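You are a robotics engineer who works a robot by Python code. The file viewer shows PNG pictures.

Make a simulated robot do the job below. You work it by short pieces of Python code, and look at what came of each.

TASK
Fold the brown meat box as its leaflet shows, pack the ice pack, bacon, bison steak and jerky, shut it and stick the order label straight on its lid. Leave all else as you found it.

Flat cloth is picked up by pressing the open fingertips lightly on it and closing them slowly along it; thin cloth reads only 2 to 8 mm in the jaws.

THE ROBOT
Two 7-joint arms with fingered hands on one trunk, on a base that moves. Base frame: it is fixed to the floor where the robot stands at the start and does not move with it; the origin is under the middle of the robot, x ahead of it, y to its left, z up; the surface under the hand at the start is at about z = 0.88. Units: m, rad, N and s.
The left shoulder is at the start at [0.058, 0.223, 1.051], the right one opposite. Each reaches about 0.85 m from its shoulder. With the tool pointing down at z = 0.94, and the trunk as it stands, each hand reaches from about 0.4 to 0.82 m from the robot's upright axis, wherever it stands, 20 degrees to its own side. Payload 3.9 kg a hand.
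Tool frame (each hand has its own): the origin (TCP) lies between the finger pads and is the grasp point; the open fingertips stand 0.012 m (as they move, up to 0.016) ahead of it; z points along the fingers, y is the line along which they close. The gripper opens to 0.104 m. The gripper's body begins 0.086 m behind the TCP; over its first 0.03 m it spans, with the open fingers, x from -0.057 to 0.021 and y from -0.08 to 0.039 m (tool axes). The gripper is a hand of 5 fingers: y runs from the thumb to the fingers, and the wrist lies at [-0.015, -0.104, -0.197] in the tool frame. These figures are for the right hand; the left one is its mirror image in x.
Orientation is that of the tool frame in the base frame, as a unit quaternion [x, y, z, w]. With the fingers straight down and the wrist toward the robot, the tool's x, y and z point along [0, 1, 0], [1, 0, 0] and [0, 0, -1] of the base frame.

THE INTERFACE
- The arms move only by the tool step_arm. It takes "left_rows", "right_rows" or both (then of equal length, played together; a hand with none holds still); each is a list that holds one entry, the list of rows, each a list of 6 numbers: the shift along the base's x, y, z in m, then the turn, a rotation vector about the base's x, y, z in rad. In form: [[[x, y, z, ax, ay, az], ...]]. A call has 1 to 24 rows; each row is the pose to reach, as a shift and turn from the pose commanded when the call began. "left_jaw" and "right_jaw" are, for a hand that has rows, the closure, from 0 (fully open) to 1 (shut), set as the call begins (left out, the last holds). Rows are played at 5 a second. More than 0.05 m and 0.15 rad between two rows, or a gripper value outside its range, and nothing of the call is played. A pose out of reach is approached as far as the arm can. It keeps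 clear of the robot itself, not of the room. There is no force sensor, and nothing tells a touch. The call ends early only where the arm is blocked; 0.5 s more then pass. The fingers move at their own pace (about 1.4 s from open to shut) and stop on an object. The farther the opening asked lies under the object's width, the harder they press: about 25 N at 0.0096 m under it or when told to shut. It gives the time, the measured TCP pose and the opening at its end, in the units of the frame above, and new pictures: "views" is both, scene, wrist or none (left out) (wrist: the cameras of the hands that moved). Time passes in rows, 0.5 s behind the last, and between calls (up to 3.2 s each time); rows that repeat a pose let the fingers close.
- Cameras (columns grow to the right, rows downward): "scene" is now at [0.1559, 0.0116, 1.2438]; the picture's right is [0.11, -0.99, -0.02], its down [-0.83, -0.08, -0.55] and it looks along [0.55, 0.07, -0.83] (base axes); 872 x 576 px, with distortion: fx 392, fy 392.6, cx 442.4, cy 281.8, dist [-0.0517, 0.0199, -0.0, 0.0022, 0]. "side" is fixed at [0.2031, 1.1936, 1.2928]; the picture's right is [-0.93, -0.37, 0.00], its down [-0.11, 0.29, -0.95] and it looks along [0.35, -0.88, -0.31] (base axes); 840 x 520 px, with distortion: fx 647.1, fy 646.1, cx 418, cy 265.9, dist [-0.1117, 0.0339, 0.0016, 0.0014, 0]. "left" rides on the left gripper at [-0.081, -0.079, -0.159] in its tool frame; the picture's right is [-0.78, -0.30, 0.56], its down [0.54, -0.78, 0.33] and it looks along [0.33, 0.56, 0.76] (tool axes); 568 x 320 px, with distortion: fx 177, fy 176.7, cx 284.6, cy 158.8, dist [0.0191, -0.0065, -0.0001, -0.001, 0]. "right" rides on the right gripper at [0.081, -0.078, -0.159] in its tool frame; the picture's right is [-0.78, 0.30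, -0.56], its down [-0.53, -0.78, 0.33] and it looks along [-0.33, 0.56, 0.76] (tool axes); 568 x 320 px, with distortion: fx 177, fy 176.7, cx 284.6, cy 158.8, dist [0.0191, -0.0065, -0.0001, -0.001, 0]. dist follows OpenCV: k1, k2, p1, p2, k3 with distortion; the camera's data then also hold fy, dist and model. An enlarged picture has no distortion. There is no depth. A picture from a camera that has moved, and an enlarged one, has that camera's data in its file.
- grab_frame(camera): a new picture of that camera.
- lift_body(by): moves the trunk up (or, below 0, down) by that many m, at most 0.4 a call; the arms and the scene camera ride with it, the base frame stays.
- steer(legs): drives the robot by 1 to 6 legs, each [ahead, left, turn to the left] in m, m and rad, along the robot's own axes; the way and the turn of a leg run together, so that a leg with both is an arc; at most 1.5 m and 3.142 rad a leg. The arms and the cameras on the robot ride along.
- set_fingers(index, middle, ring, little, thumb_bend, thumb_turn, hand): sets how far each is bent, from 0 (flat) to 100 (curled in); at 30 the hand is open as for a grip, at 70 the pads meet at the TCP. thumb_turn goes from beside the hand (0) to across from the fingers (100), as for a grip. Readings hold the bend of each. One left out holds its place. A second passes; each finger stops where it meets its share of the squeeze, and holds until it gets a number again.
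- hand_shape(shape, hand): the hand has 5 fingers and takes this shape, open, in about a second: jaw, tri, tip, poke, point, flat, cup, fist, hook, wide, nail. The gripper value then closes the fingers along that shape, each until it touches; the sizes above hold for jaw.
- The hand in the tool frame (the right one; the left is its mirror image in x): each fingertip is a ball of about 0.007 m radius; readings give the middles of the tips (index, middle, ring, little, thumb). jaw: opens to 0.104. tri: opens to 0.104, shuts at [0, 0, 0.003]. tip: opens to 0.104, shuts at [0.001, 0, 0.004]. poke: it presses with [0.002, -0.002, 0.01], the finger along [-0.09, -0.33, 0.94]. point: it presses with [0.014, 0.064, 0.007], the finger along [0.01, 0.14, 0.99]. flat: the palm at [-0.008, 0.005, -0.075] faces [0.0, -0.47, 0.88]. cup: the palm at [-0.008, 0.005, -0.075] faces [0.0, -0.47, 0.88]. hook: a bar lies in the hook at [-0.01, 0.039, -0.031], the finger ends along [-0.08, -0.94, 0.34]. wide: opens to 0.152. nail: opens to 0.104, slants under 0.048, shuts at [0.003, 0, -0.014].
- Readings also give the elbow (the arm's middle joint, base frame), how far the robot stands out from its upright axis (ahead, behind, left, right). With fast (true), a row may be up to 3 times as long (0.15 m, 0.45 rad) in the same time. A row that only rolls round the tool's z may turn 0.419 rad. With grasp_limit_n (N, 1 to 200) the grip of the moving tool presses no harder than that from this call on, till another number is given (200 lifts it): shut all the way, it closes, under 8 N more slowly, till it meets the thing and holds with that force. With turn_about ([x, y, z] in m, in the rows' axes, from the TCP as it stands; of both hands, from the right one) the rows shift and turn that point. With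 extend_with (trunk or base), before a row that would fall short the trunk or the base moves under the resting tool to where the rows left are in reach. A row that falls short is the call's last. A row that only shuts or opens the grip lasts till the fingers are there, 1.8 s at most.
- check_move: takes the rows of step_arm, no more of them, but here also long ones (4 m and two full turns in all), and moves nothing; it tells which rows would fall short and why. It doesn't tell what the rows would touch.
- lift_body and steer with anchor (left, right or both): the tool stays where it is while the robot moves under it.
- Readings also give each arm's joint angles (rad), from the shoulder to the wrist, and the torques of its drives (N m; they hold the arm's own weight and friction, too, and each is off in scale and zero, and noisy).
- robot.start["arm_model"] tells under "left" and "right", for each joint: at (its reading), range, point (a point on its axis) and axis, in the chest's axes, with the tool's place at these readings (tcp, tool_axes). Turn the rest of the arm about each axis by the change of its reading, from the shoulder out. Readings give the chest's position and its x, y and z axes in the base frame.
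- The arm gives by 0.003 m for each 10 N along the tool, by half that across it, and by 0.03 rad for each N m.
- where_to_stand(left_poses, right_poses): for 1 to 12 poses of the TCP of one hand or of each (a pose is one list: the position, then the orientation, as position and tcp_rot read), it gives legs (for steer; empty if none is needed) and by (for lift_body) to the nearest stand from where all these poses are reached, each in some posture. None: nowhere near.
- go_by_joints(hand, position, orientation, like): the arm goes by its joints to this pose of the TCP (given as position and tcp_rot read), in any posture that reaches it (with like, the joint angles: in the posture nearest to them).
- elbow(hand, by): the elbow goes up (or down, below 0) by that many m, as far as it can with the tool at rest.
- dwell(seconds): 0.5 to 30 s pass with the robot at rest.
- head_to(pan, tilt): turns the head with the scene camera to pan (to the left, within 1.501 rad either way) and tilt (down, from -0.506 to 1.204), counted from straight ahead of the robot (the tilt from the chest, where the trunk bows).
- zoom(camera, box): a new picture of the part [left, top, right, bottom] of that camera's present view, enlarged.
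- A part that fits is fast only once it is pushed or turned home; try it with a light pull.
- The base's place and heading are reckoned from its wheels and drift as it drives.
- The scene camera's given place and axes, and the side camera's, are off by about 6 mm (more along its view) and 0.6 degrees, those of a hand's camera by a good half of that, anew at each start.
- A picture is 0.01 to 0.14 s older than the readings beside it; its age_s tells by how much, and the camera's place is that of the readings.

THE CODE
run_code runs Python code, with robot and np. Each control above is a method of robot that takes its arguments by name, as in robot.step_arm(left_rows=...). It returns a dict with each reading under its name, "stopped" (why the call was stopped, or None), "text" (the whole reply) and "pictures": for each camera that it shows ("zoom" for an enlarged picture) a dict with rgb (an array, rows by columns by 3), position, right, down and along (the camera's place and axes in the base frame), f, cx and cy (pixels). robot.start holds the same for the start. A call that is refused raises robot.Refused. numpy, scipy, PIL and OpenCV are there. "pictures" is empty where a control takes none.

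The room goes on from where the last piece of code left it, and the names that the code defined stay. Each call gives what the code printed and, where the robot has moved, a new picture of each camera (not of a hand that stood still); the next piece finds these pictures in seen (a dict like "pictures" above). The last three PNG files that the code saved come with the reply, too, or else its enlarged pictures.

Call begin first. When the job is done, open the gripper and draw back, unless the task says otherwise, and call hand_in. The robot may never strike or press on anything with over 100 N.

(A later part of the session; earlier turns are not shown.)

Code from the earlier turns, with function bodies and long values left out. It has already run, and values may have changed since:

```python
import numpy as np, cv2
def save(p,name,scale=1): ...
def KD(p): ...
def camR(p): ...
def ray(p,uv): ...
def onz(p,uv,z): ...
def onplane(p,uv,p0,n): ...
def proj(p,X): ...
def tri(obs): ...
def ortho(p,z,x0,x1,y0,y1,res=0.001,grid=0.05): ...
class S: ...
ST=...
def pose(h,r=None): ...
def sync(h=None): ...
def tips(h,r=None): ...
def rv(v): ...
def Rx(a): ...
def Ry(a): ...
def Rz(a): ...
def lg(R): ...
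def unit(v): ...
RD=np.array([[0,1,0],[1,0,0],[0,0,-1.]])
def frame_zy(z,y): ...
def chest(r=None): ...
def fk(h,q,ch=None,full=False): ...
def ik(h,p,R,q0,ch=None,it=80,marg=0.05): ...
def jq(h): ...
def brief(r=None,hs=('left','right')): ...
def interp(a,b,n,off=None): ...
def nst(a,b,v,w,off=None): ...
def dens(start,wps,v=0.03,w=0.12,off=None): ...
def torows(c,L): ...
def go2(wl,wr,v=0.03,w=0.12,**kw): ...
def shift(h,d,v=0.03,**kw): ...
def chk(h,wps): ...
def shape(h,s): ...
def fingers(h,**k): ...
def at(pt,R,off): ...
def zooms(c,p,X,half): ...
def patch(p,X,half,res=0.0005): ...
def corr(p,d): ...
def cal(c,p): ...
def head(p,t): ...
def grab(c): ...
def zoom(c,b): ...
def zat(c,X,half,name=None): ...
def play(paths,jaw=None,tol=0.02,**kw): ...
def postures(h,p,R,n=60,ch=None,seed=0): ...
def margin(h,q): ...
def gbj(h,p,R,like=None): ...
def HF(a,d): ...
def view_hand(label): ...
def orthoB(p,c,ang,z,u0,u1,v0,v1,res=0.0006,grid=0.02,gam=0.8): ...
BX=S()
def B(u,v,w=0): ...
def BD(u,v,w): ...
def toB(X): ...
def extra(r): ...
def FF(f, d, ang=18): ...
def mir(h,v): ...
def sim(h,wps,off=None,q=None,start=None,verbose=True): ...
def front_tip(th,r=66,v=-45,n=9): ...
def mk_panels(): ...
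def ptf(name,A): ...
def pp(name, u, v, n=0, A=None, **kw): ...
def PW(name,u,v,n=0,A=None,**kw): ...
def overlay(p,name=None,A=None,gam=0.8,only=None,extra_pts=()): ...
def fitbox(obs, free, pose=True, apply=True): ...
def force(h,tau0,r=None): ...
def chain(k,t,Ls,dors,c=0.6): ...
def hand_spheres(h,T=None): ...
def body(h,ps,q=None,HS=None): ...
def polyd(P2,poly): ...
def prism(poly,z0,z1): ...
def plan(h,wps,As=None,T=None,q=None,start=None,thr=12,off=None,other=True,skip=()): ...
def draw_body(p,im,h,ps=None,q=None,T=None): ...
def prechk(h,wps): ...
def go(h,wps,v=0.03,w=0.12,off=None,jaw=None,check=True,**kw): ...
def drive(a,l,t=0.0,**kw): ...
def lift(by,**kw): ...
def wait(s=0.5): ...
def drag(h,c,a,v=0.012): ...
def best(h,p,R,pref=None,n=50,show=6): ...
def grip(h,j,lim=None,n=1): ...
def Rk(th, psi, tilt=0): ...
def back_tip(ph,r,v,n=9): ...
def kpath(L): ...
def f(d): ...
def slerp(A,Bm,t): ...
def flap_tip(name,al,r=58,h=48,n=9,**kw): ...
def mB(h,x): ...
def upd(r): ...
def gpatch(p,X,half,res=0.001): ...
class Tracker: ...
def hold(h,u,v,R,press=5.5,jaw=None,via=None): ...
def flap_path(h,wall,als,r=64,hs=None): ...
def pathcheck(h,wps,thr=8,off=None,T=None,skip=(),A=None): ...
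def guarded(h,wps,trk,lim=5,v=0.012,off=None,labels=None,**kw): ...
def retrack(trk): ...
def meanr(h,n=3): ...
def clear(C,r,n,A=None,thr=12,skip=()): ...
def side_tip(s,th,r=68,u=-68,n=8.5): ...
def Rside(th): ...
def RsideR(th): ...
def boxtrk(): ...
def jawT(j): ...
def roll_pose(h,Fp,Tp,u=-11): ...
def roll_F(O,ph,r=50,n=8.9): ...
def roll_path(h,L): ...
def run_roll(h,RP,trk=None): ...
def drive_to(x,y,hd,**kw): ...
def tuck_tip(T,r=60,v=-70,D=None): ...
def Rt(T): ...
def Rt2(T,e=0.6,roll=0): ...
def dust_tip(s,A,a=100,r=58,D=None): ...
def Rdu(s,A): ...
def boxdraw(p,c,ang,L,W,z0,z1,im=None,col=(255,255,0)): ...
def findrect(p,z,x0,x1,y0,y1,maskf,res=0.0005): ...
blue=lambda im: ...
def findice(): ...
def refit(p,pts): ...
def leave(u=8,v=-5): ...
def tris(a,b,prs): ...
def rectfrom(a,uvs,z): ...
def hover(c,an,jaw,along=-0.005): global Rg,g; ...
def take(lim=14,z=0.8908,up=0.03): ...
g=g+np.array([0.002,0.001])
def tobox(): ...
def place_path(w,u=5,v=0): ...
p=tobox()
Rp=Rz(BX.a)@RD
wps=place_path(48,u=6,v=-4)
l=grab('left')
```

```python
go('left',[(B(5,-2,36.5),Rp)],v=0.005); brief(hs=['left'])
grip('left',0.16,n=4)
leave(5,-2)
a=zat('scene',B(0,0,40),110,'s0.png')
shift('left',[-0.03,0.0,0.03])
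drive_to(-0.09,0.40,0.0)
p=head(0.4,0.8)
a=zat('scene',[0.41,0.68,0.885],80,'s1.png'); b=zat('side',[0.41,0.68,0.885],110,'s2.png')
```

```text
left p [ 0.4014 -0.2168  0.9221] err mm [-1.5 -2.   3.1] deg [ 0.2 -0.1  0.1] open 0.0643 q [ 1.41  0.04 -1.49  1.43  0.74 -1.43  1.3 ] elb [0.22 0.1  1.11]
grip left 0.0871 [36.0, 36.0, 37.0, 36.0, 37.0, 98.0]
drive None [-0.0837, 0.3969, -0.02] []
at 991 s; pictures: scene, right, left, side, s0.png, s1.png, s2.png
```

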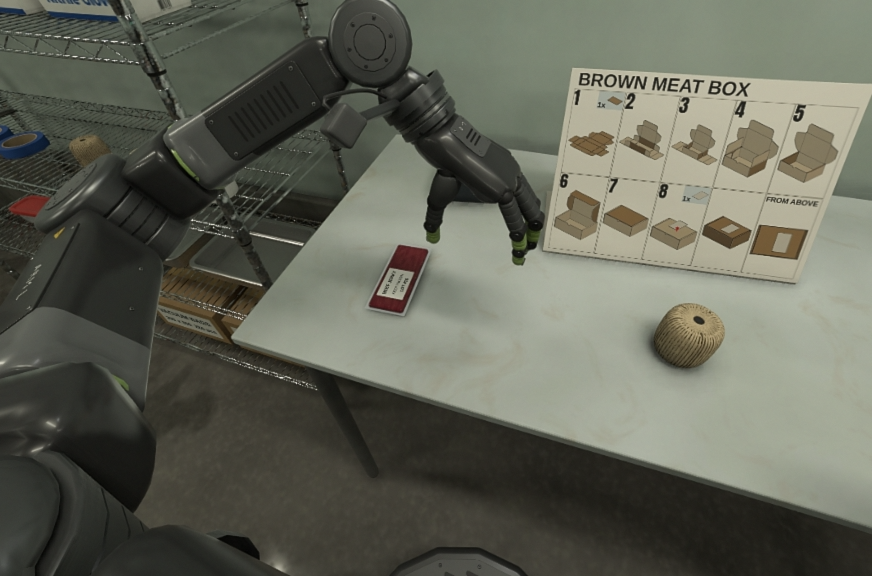

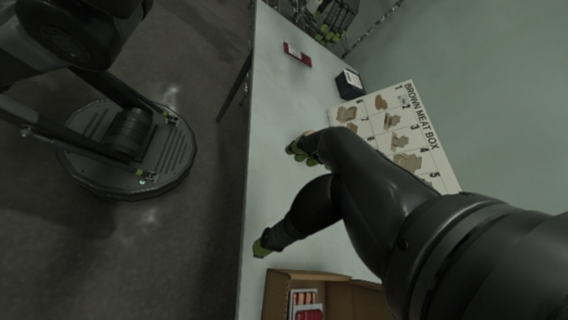

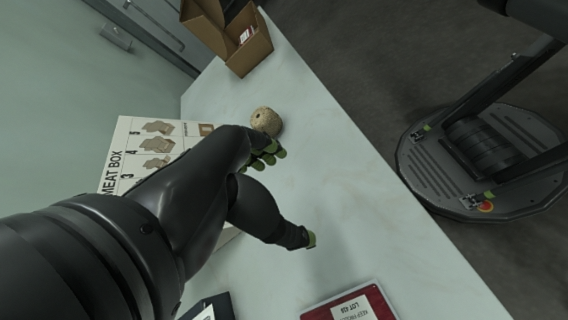

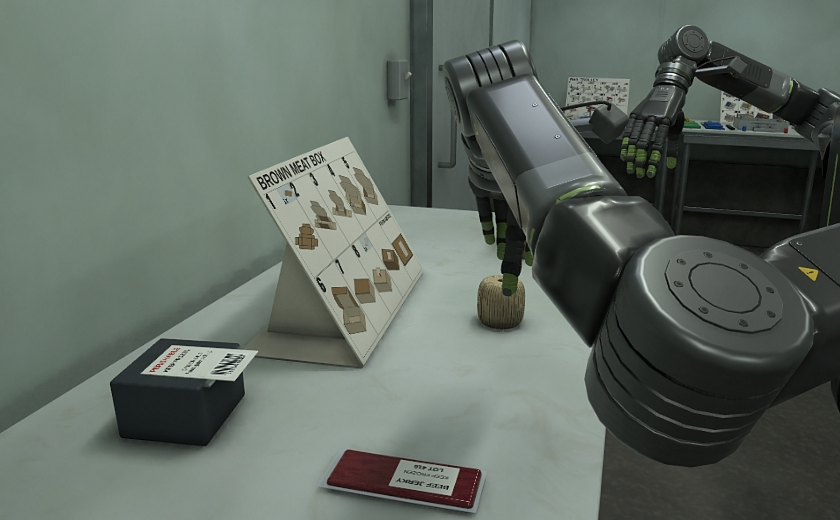

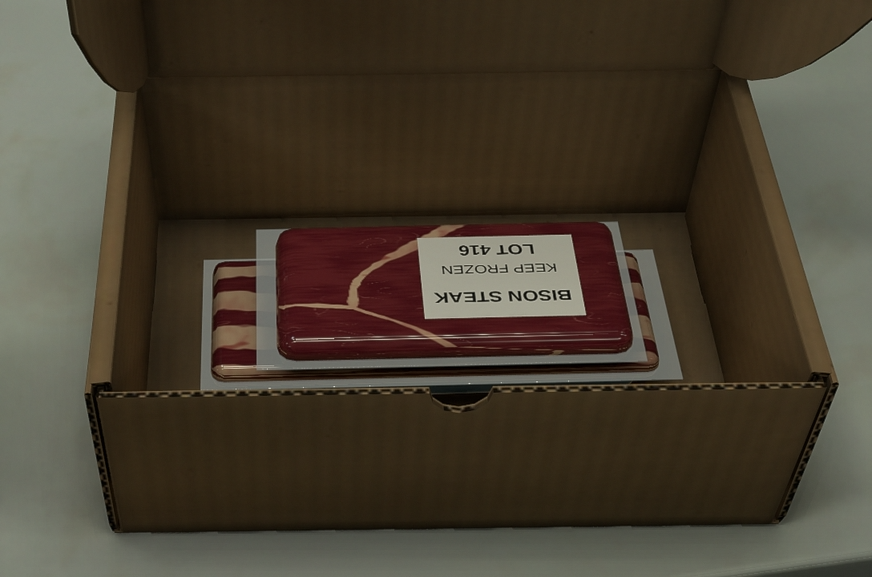

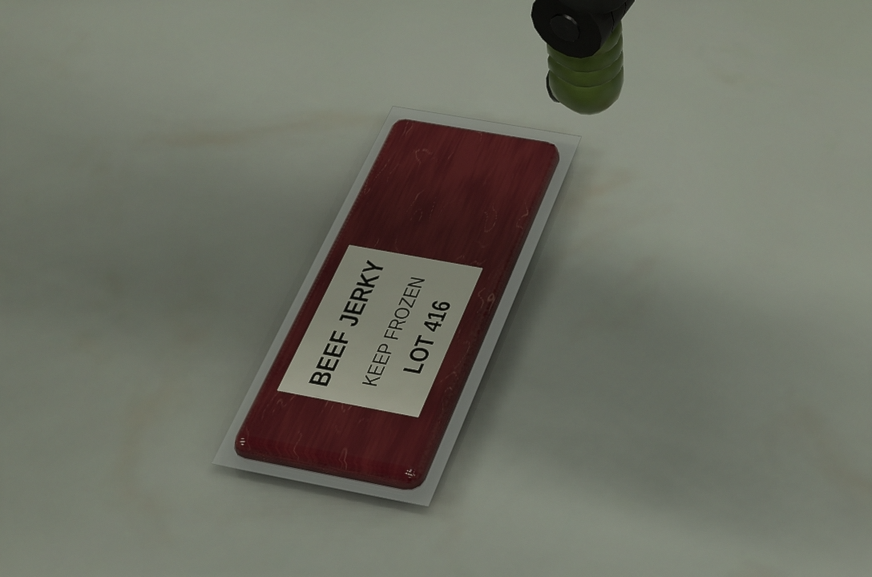

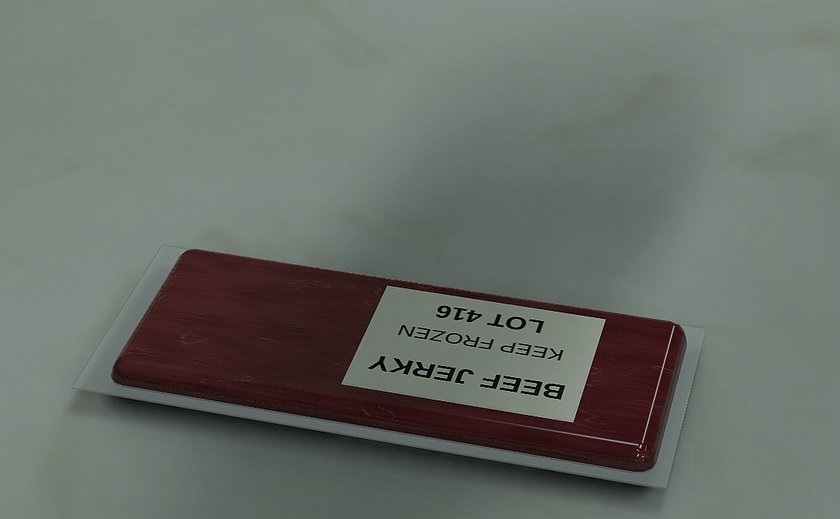

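```python
Lq=tris(a,b,[((349,245),(341,385)),((482,268),(387,286)),((419,417),(605,319)),((277,390),(574,422))])
Fq=tris(a,b,[((392,106),(73,388)),((581,137),(163,245)),((428,507),(706,328)),((213,464),(667,487))])
r=rectfrom(a,[(392,106),(581,137),(428,507),(213,464)],0.884); print(r)
jk,ja=r[0],r[1]
hover(jk,ja,0.25)
a=zat('scene',np.r_[jk,0.885],80); save(boxdraw(a,jk,ja,r[2],r[3],0.884,0.884),'s0.png')
brief(hs=['left'])
```

```text
[0.417  0.7144 0.8911] 0.0036  scene only [0.4123 0.7136]
[0.4226 0.6698 0.891 ] 0.0035  scene only [0.4181 0.6692]
[0.3607 0.6616 0.8904] 0.0038  scene only [0.3561 0.6612]
[0.3547 0.7065 0.8909] 0.0038  scene only [0.3501 0.7059]
[0.4865 0.7347 0.8858] 0.0033  scene only [0.482  0.7337]
[0.4953 0.6671 0.8853] 0.0033  scene only [0.4907 0.6664]
[0.3357 0.647  0.8839] 0.004  scene only [0.3309 0.6468]
[0.3272 0.714  0.8844] 0.0042  scene only [0.3223 0.7135]
(array([0.4073, 0.6906]), np.float64(7.317186085897172), np.float64(0.16242726992321904), np.float64(0.06789799155694898))
0 [ 1.3  1.  -1.   1.5  1.9 -1.5 -1. ] m0.54   
1 [ 1.1  1.  -1.1  1.5  1.9 -1.3 -1.1] m0.59   
2 [ 1.1  1.  -1.1  1.4  1.9 -1.3 -1.2] m0.72   
[[0.4028 0.6411 0.9113]
 [0.4187 0.643  0.911 ]
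 [0.3963 0.7338 0.9105]] 0.0805
left p [0.4021 0.6874 0.9149] err mm [-0.2 -1.3 -0.1] deg [-0.1 -0.1 -0.1] open 0.0805 q [ 1.11  1.02 -1.04  1.46  1.88 -1.33 -1.11] elb [0.11 0.89 1.1 ]
at 995 s; pictures: scene, left, side, s0.png
```

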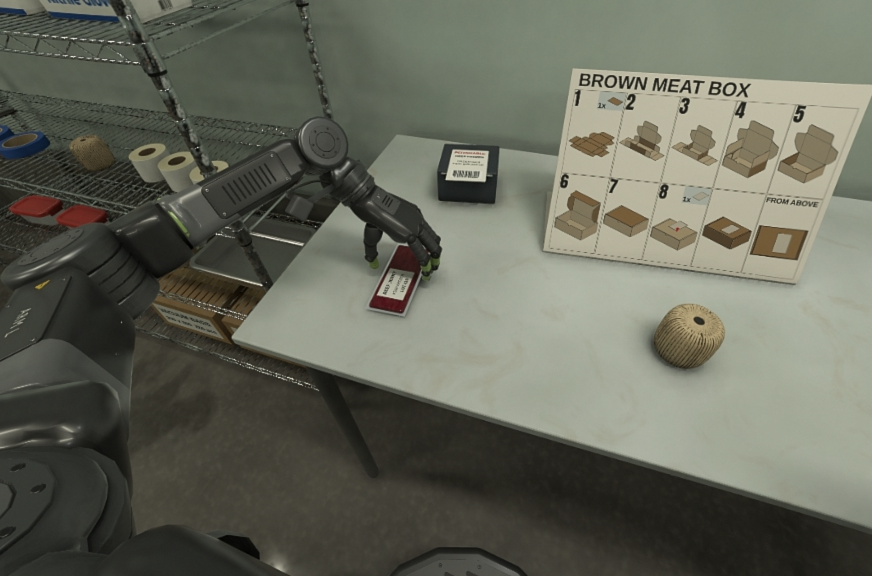

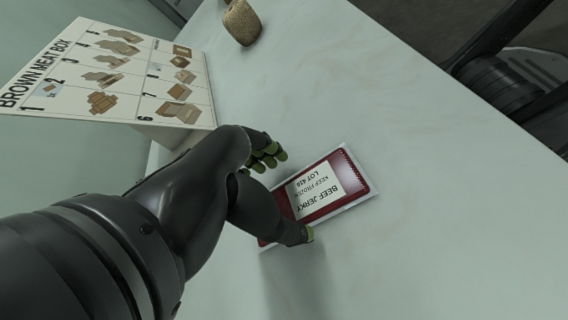

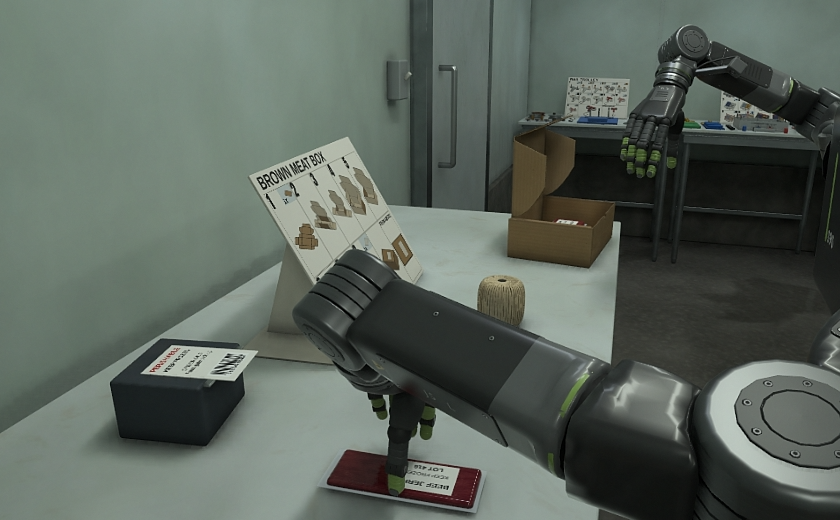

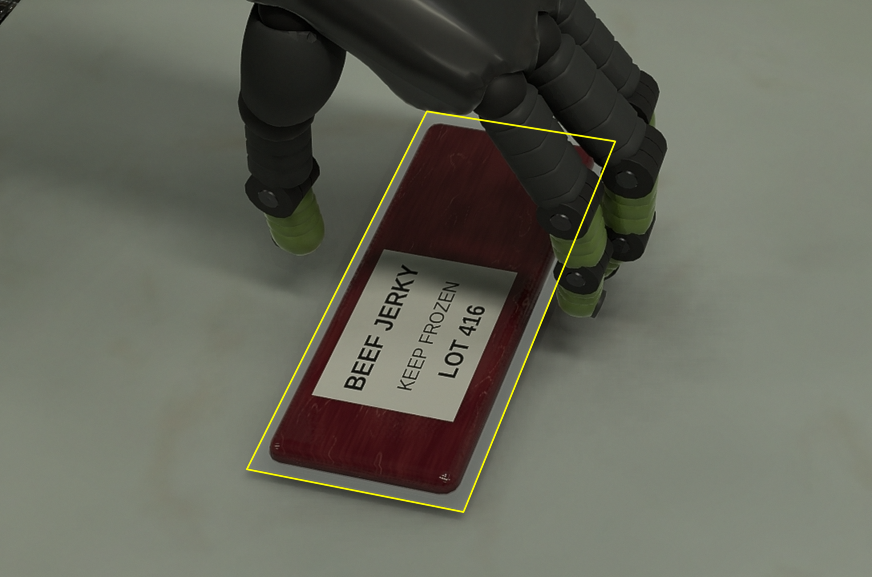

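```python
g=g+np.array([0,0.002])
take(z=0.8905)
a=zat('scene',np.r_[jk,0.91],80,'s0.png'); b=zat('side',np.r_[jk,0.91],110,'s2.png')
```

```text
[[0.4027 0.6402 0.8883]
 [0.4186 0.6421 0.888 ]
 [0.3964 0.7329 0.8871]]
grip left 0.0548 [49.0, 49.0, 48.0, 53.0, 49.0, 100.0]
[[0.4004 0.6515 0.8881]
 [0.4176 0.6528 0.8877]
 [0.3977 0.7211 0.8886]]
0.0544
at 999 s; pictures: scene, left, side, s0.png, s2.png
```

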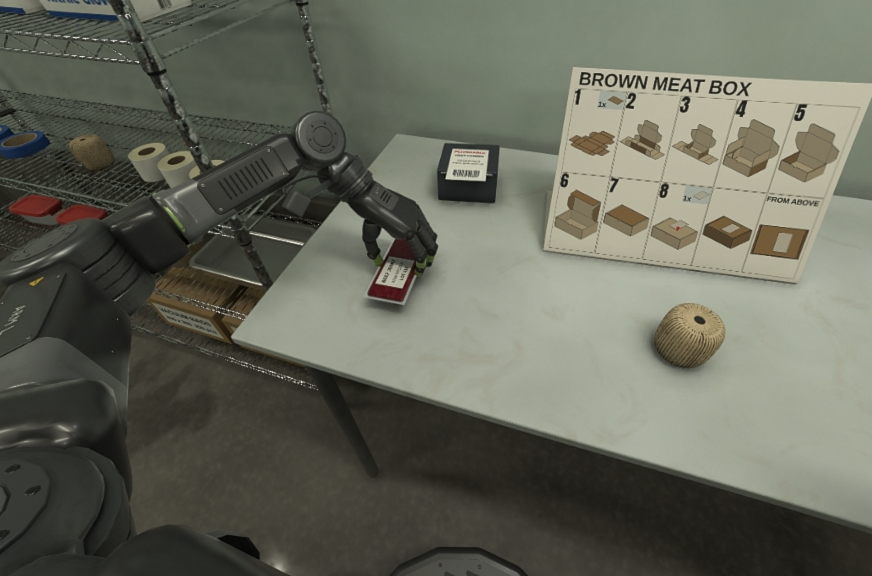

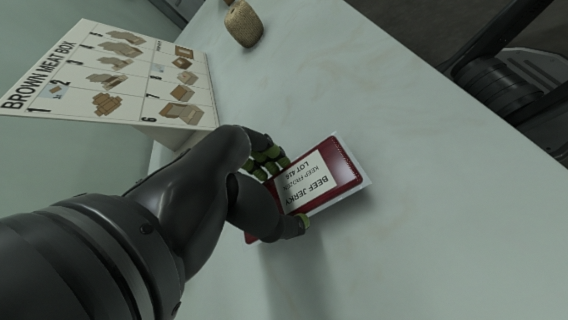

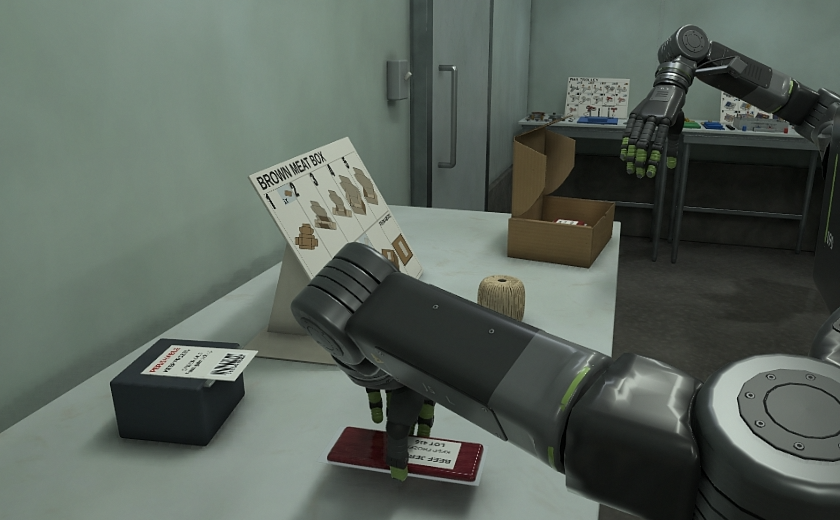

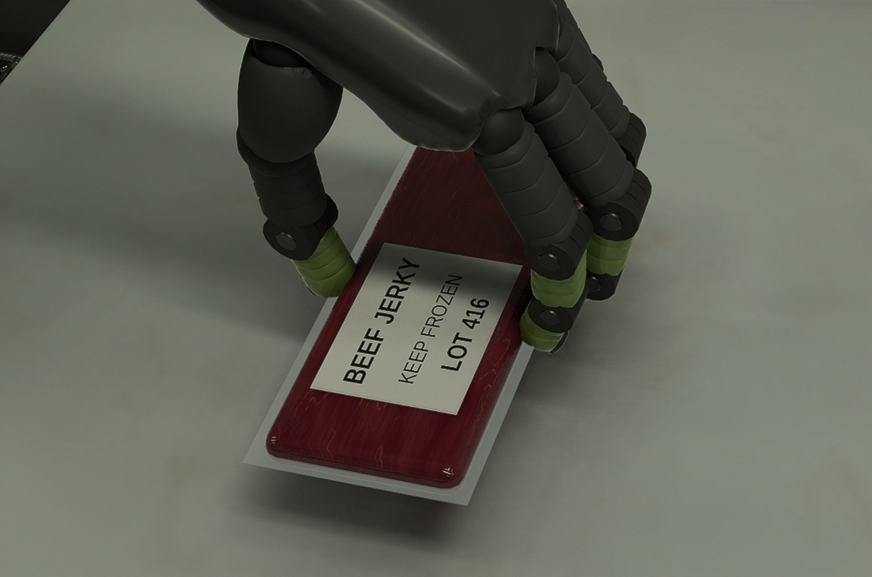

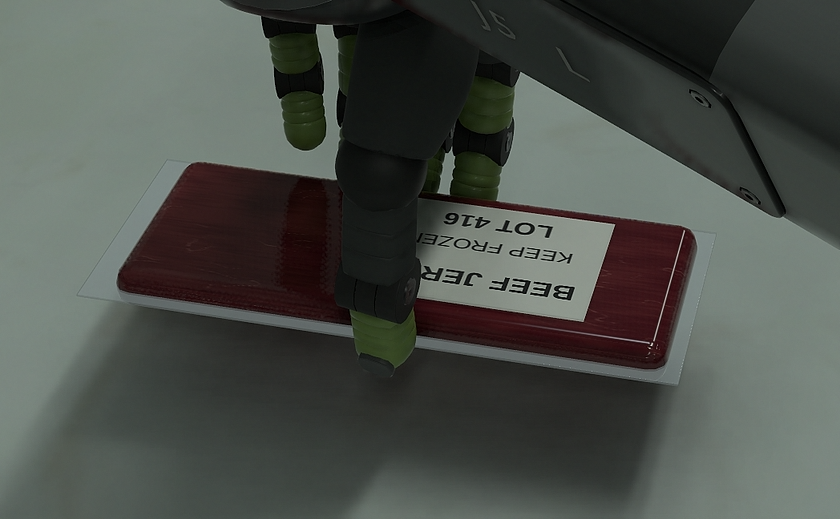

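```python
p=tobox()
```

```text
open 0.0544
drive None [-0.1235, -0.1043, 0.004] []
open 0.0541
at 1008 s; pictures: scene, right, left, side, s0.png
```

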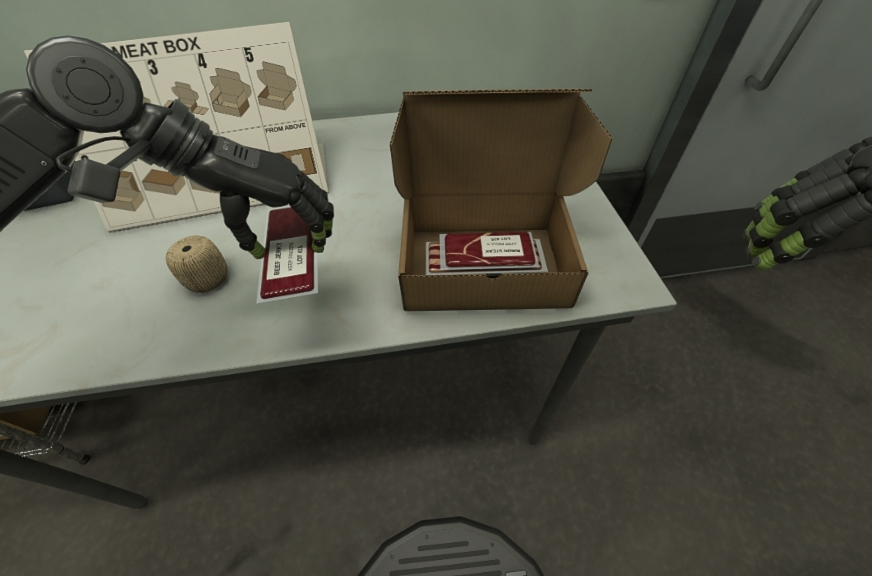

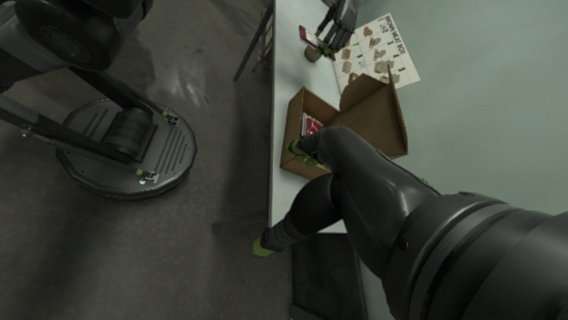

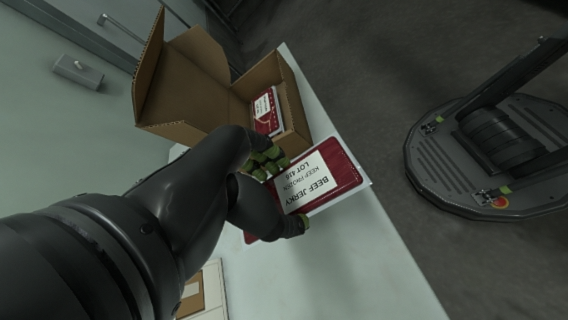

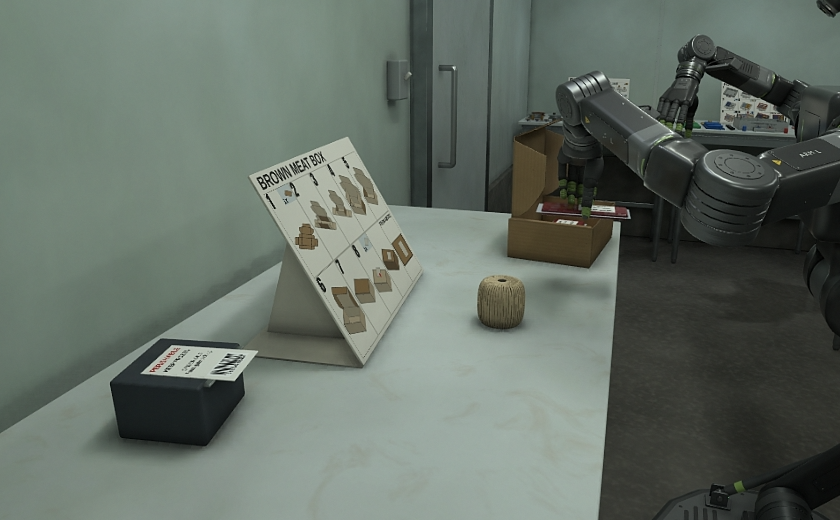

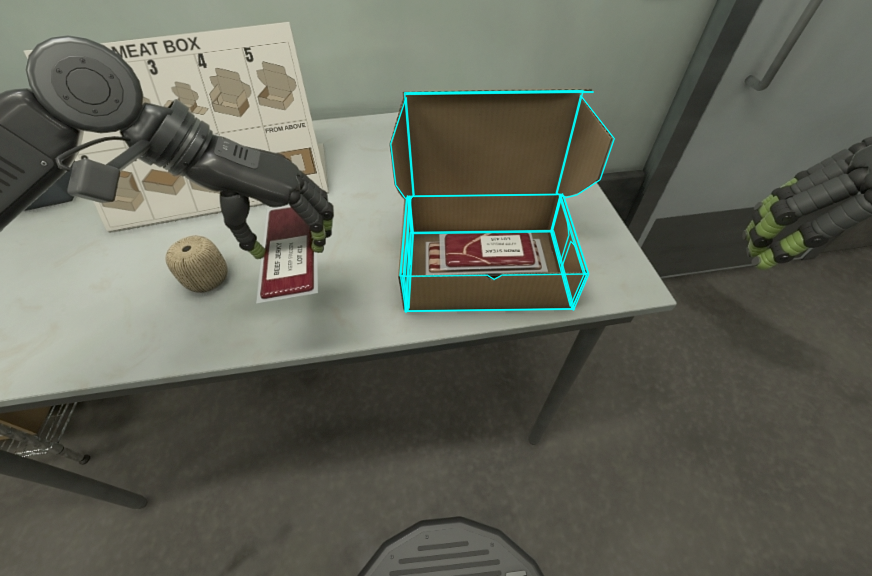

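```python
refit(p,[(400,276),(587,273),(404,311),(574,308),None,None])
Rp=Rz(BX.a)@RD
wps=place_path(64,u=5,v=-3)
go('left',wps[:-2],v=0.025,w=0.1); go('left',wps[-1:],v=0.012)
print(ST.r['left_opening'])
a=zat('scene',B(0,0,40),110,'s0.png')
go('left',[(B(5,-3,54),Rp)],v=0.004); brief(hs=['left'])
grip('left',0.26,n=4)
go('left',[(B(5,-3,75),Rp)],v=0.01)
def leave(u=8,v=-5):
    RL2=Rz(-85)@RD
    go('left',[(B(u-15,v,110),Rp),(B(-55,v,130),Rp),(B(-65,110,140),Rp),(B(-75,190,150),slerp(RL2,Rp,0.5)),(np.array([0.32,0.03,1.04]),RL2)],v=0.03)
leave(5,-3)
a=zat('scene',B(0,0,40),110,'s1.png')
```

```text
fit {} [ 0.3984 -0.2116  0.8825] -4.51 res [1.5 0.9 0.3 0.6]
0.0531
left p [ 0.4011 -0.2153  0.9394] err mm [-2.1 -0.3  2.9] deg [-0.1 -0.2 -0.1] open 0.0531 q [ 1.42  0.01 -1.45  1.4   0.74 -1.46  1.3 ] elb [0.22 0.1  1.12]
grip left 0.0765 [40.0, 40.0, 41.0, 41.0, 41.0, 99.0]
at 1024 s; pictures: scene, left, side, s0.png, s1.png
```

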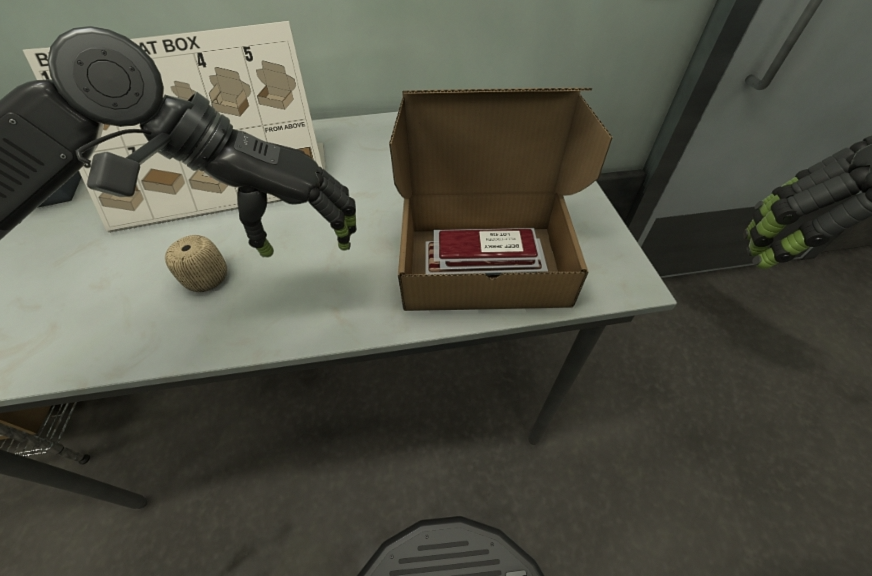

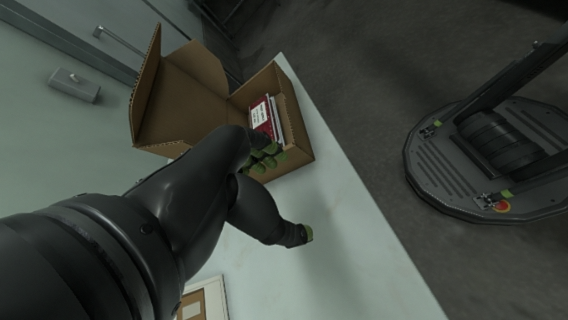

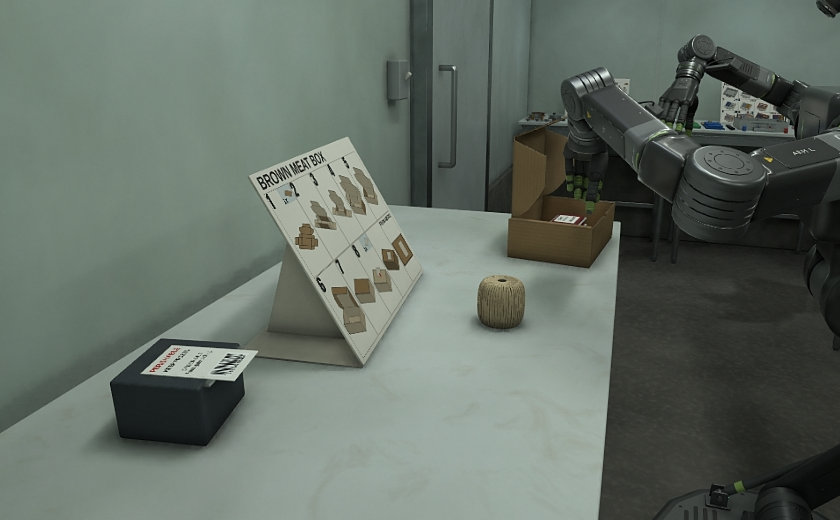

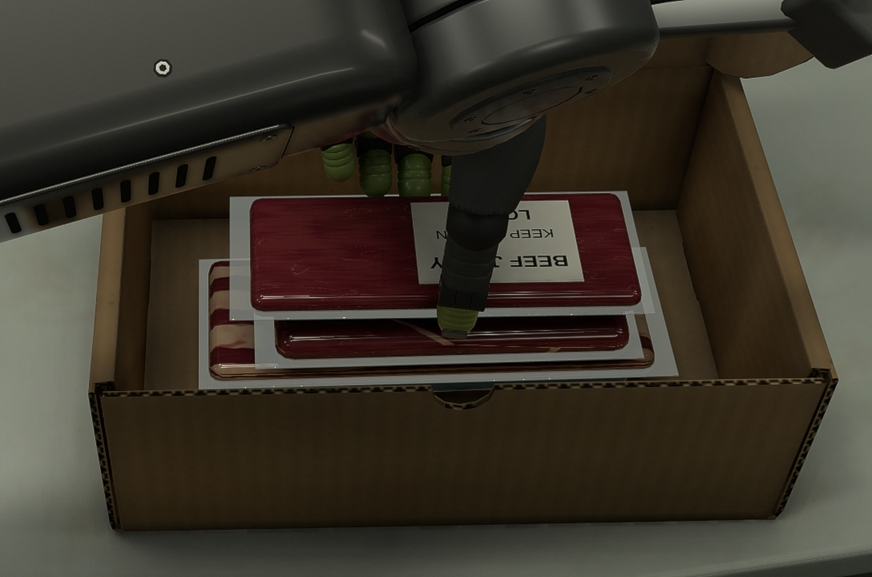

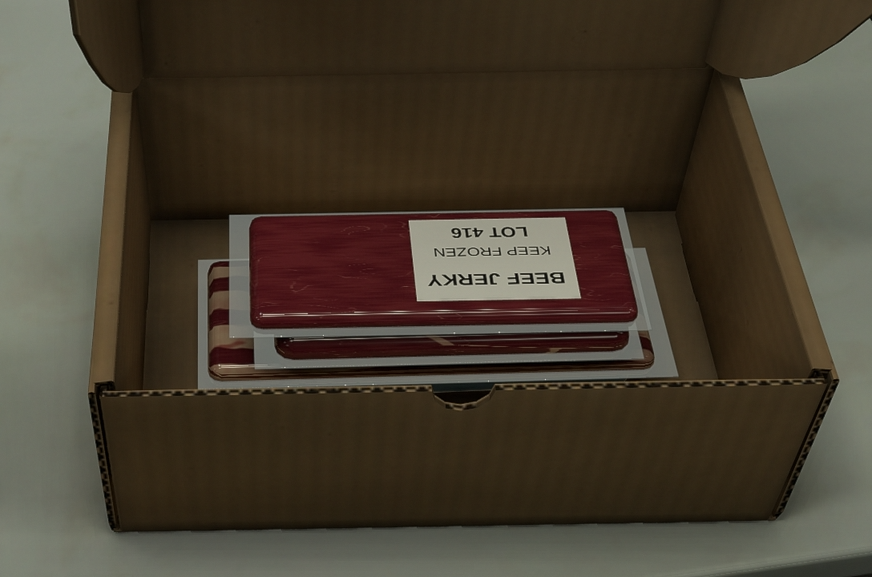

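```python
shift('left',[-0.02,0.14,0.05])
drive_to(-0.135,-0.17,-0.079)
p=head(0.0,0.85); overlay(p,'s0.png'); brief()
a=zat('scene',B(0,0,130),170,'s1.png')
```

```text
drive None [-0.1343, -0.1745, -0.079] []
left p [0.3067 0.068  1.0908] err mm [-1.5  1.  -0.5] deg [-0.   0.1  0. ] open 0.0765 q [ 1.41  1.08 -0.95  1.68  2.02 -1.6  -0.81] elb [0.09 0.32 1.16]
right p [ 0.1279 -0.5632  1.1123] err mm [-0.1  0.4 -0.3] deg [-0.1  0.  -0. ] open 0.1039 q [ 1.26  1.68 -0.81  1.97  2.28 -1.52 -0.85] elb [-0.17 -0.72  1.2 ]
at 1028 s; pictures: scene, right, left, side, s0.png, s1.png
```

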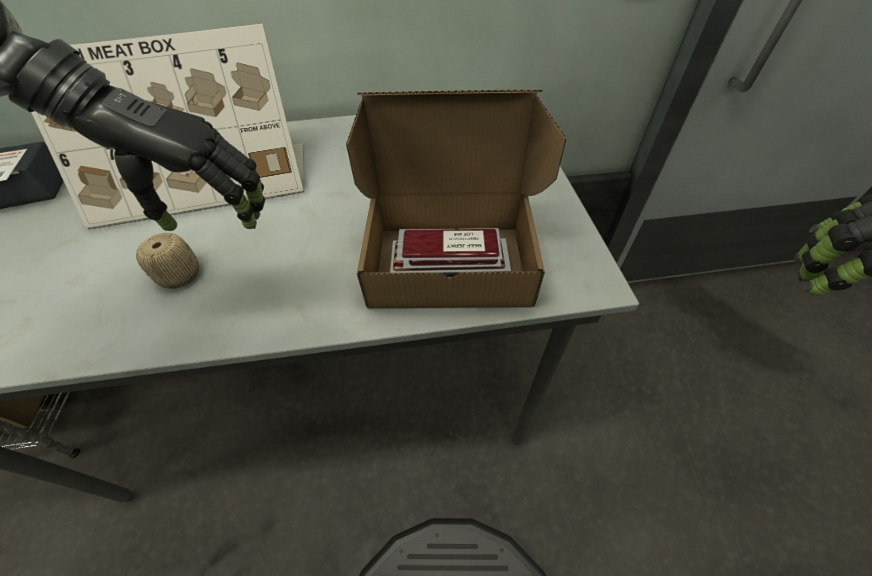

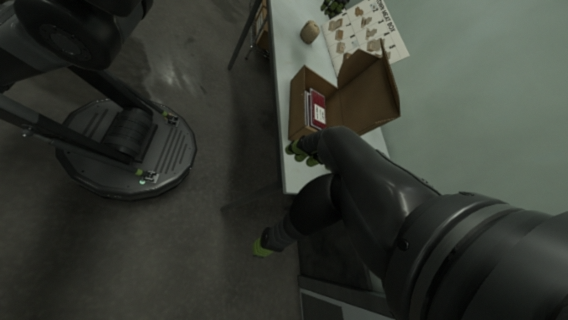

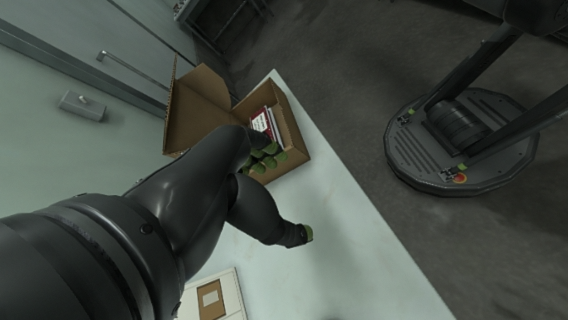

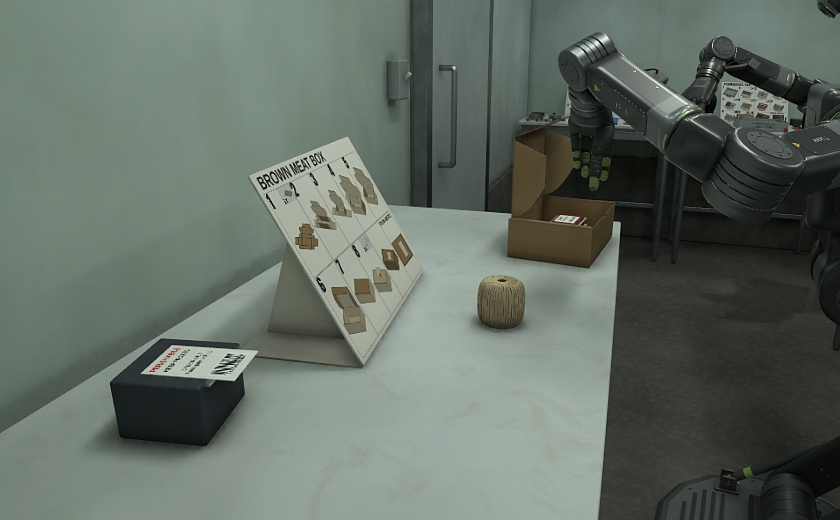

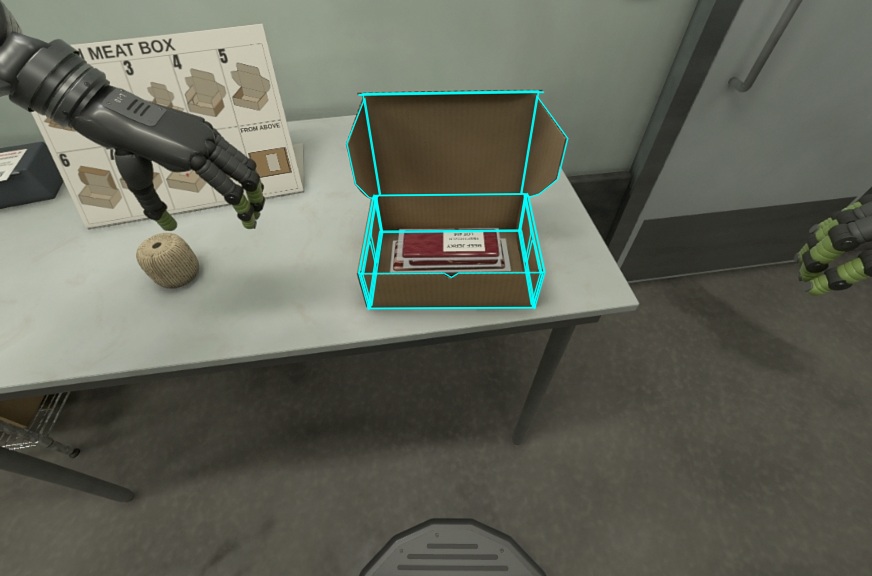

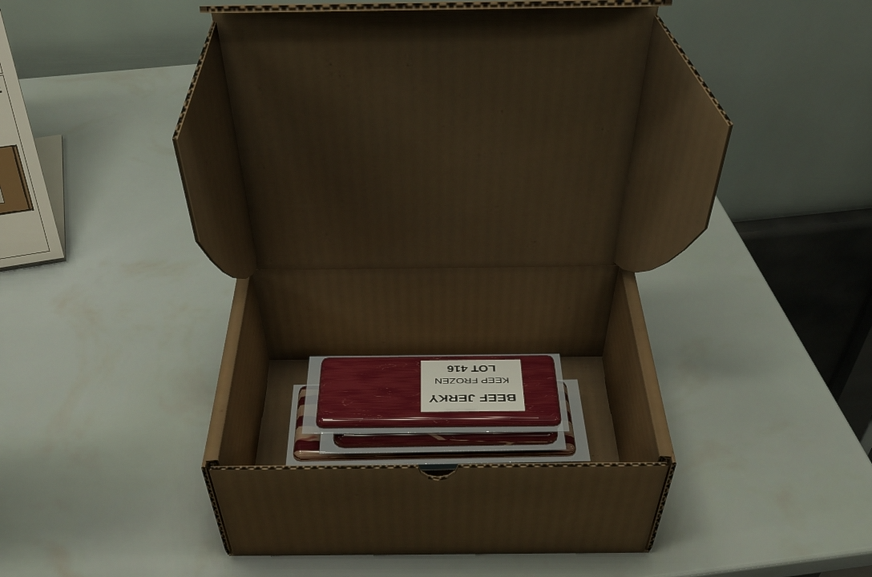

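```python
fitbox([(a,'F',-170,126,(208,463)),(a,'F',-170,-126,(670,462)),(a,'F',-161,0,(437,475)),(a,'floor',85,120.6,(269,359)),(a,'floor',85,-120.6,(602,356)),(a,'Dl',306,191,(178,139)),(a,'Dl',243,191,(198,241)),(a,'Dr',306,-191,(727,125)),(a,'Dr',243,-191,(705,229))],['D','Dl','Dr'])
overlay(a,'s1.png')
def LP(a_,v,r,phi): return PW('D',169+a_,v,r,D=phi)
def LD(a_,v,r,phi): return LP(a_,v,r,phi)-LP(0,0,0,phi)
def two_pt(h,Pf,Pt,xdir,T):
    # pose that puts the middle of index+middle tips at Pf and the thumb tip along Pt-Pf; tool x along xdir
    T=np.array(T); f=(T[0]+T[1])/2; d=f-T[4]; 
    y=unit(Pf-Pt); x=unit(xdir-y*(xdir@y)); R=np.stack([x,y,np.cross(x,y)],1)
    al=np.arctan2(d[2],d[1]); R=R@rv([-al,0,0])
    return (Pt-R@T[4],R)
JC=0.46
def corner(h,phi,a_=135,A=96,r=50,out=0,gap=0,T=None):
    s=1 if h=='left' else -1
    T=(np.array(jawT(JC))*np.array([-s,1,1])) if T is None else T
    dist=np.linalg.norm(((T[0]+T[1])/2-T[4])[1:])*1000
    k='Dl' if s>0 else 'Dr'
    Pt=PW(k,169+a_,s*(118+r),-10.4,**{k:A,'D':phi}); 
    q=toB(Pt); vt=q[1]; rt=(Pt-LP(a_,vt,0,phi))@unit(LD(0,0,1,phi))*1000
    dv=np.sqrt(max(1,dist**2-(rt+10.2)**2))
    Pf=LP(a_,vt-s*dv,-10.2,phi)
    p,R=two_pt(h,Pf,Pt,unit(LD(1,0,0,phi))*(-s),T)
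    return (p+BD(0,s,0)*out/1000-unit(LD(0,0,1,phi))*gap/1000,R)
print(np.array(jawT(JC)))
for h in ('right','left'):
    s=1 if h=='left' else -1; T=np.array(jawT(JC))*np.array([-s,1,1])
    ph=[0,0,0,15,30,45,58,66]; aa=np.interp(ph,[0,45,66],[135,118,130])
    wps=[corner(h,0,135,out=60,gap=8),corner(h,0,135,out=25,gap=6)]+[corner(h,f,x) for f,x in list(zip(ph,aa))[2:]]
    print(h,np.round(toB(wps[2][0]+T@wps[2][1].T),0).tolist())
    plan(h,wps,As=[{}]*2+[{'D':f,'Dl':96,'Dr':96} for f in ph[2:]],T=T,thr=6)
```

```text
fit {'D': np.float64(1.3), 'Dl': np.float64(78.0), 'Dr': np.float64(63.6)} [ 0.4005 -0.2107  0.8825] -4.47 res [0.9 0.9 1.  0.4 0.7 0.8 0.9 1.1 0.9]
[[ 0.006   0.0348  0.0035]
 [-0.011   0.0351  0.004 ]
 [-0.0275  0.0361  0.    ]
 [-0.0425  0.0354 -0.0158]
 [ 0.     -0.0353  0.0025]]
right [[99.0, -85.0, 222.0], [99.0, -84.0, 205.0], [102.0, -87.0, 188.0], [109.0, -101.0, 173.0], [40.0, -122.0, 217.0]]
0 [ 1.4  0.3 -0.9  0.2  2.5 -1.6 -0.1] m0.18 E0.056  
1 [ 1.4  0.3 -0.9  0.3  2.5 -1.5 -0. ] m0.09  Dr:thT -2,th3 5 
2 [ 1.3  0.4 -0.9  0.5  2.5 -1.4  0. ] m0.36  D:midT 0,idxT 0,ringT 3  Dr:thT 0 
3 [ 1.1  0.5 -0.8  0.8  2.5 -1.3 -0.2] m0.36  D:midT 0,idxT 0,ringT 3  Dr:thT 0 
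4 [ 1.   0.5 -0.8  1.   2.5 -1.2 -0.4] m0.36  D:midT 0,idxT 0,ringT 3  Dr:thT 0 
5 [ 0.9  0.6 -0.7  1.1  2.5 -1.2 -0.7] m0.38  D:midT 0,idxT 0,ringT 3  Dr:thT 0 
6 [ 0.8  0.6 -0.6  1.2  2.5 -1.2 -0.9] m0.40  D:midT 0,idxT 0,ringT 3  Dr:thT 0 
7 [ 0.8  0.6 -0.6  1.2  2.4 -1.2 -1. ] m0.42  D:midT 0,idxT 0,ringT 3  Fr:thT 4,th3 5  Dr:thT 0  Or:th3 1,thT 2  Sr:thT -0,th3 1  Ir:thT -0,th3 3 
left [[99.0, 85.0, 222.0], [99.0, 84.0, 205.0], [102.0, 87.0, 188.0], [109.0, 101.0, 173.0], [40.0, 122.0, 217.0]]
0 [ 1.4  0.4 -0.9  0.3  2.5 -1.6 -0.1] m0.09 E0.058  
1 [ 1.4  0.3 -0.9  0.3  2.5 -1.6 -0.1] m0.14   
2 [ 1.3  0.4 -0.9  0.5  2.5 -1.4  0. ] m0.38  D:midT 0,idxT 0,ringT 3  Dl:thT 0 
3 [ 1.1  0.5 -0.8  0.8  2.5 -1.3 -0.2] m0.38  D:midT 0,idxT 0,ringT 3  Dl:thT 0 
4 [ 1.   0.5 -0.7  1.   2.5 -1.3 -0.4] m0.38  D:midT 0,idxT 0,ringT 3  Dl:thT 0 
5 [ 0.9  0.6 -0.7  1.1  2.5 -1.3 -0.7] m0.39  D:midT 0,idxT 0,ringT 3  Dl:thT 0 
6 [ 0.8  0.6 -0.6  1.2  2.4 -1.3 -0.9] m0.41  D:midT 0,idxT 0,ringT 3  Dl:thT 0 
7 [ 0.8  0.6 -0.6  1.2  2.4 -1.3 -1. ] m0.43  D:midT 0,idxT 0,ringT 3  Fl:thT 4,th3 5  Dl:thT 0  Ol:th3 1,thT 2  Sl:thT -0,th3 1  Il:thT -0,th3 3
at 1028 s; pictures: s1.png
```

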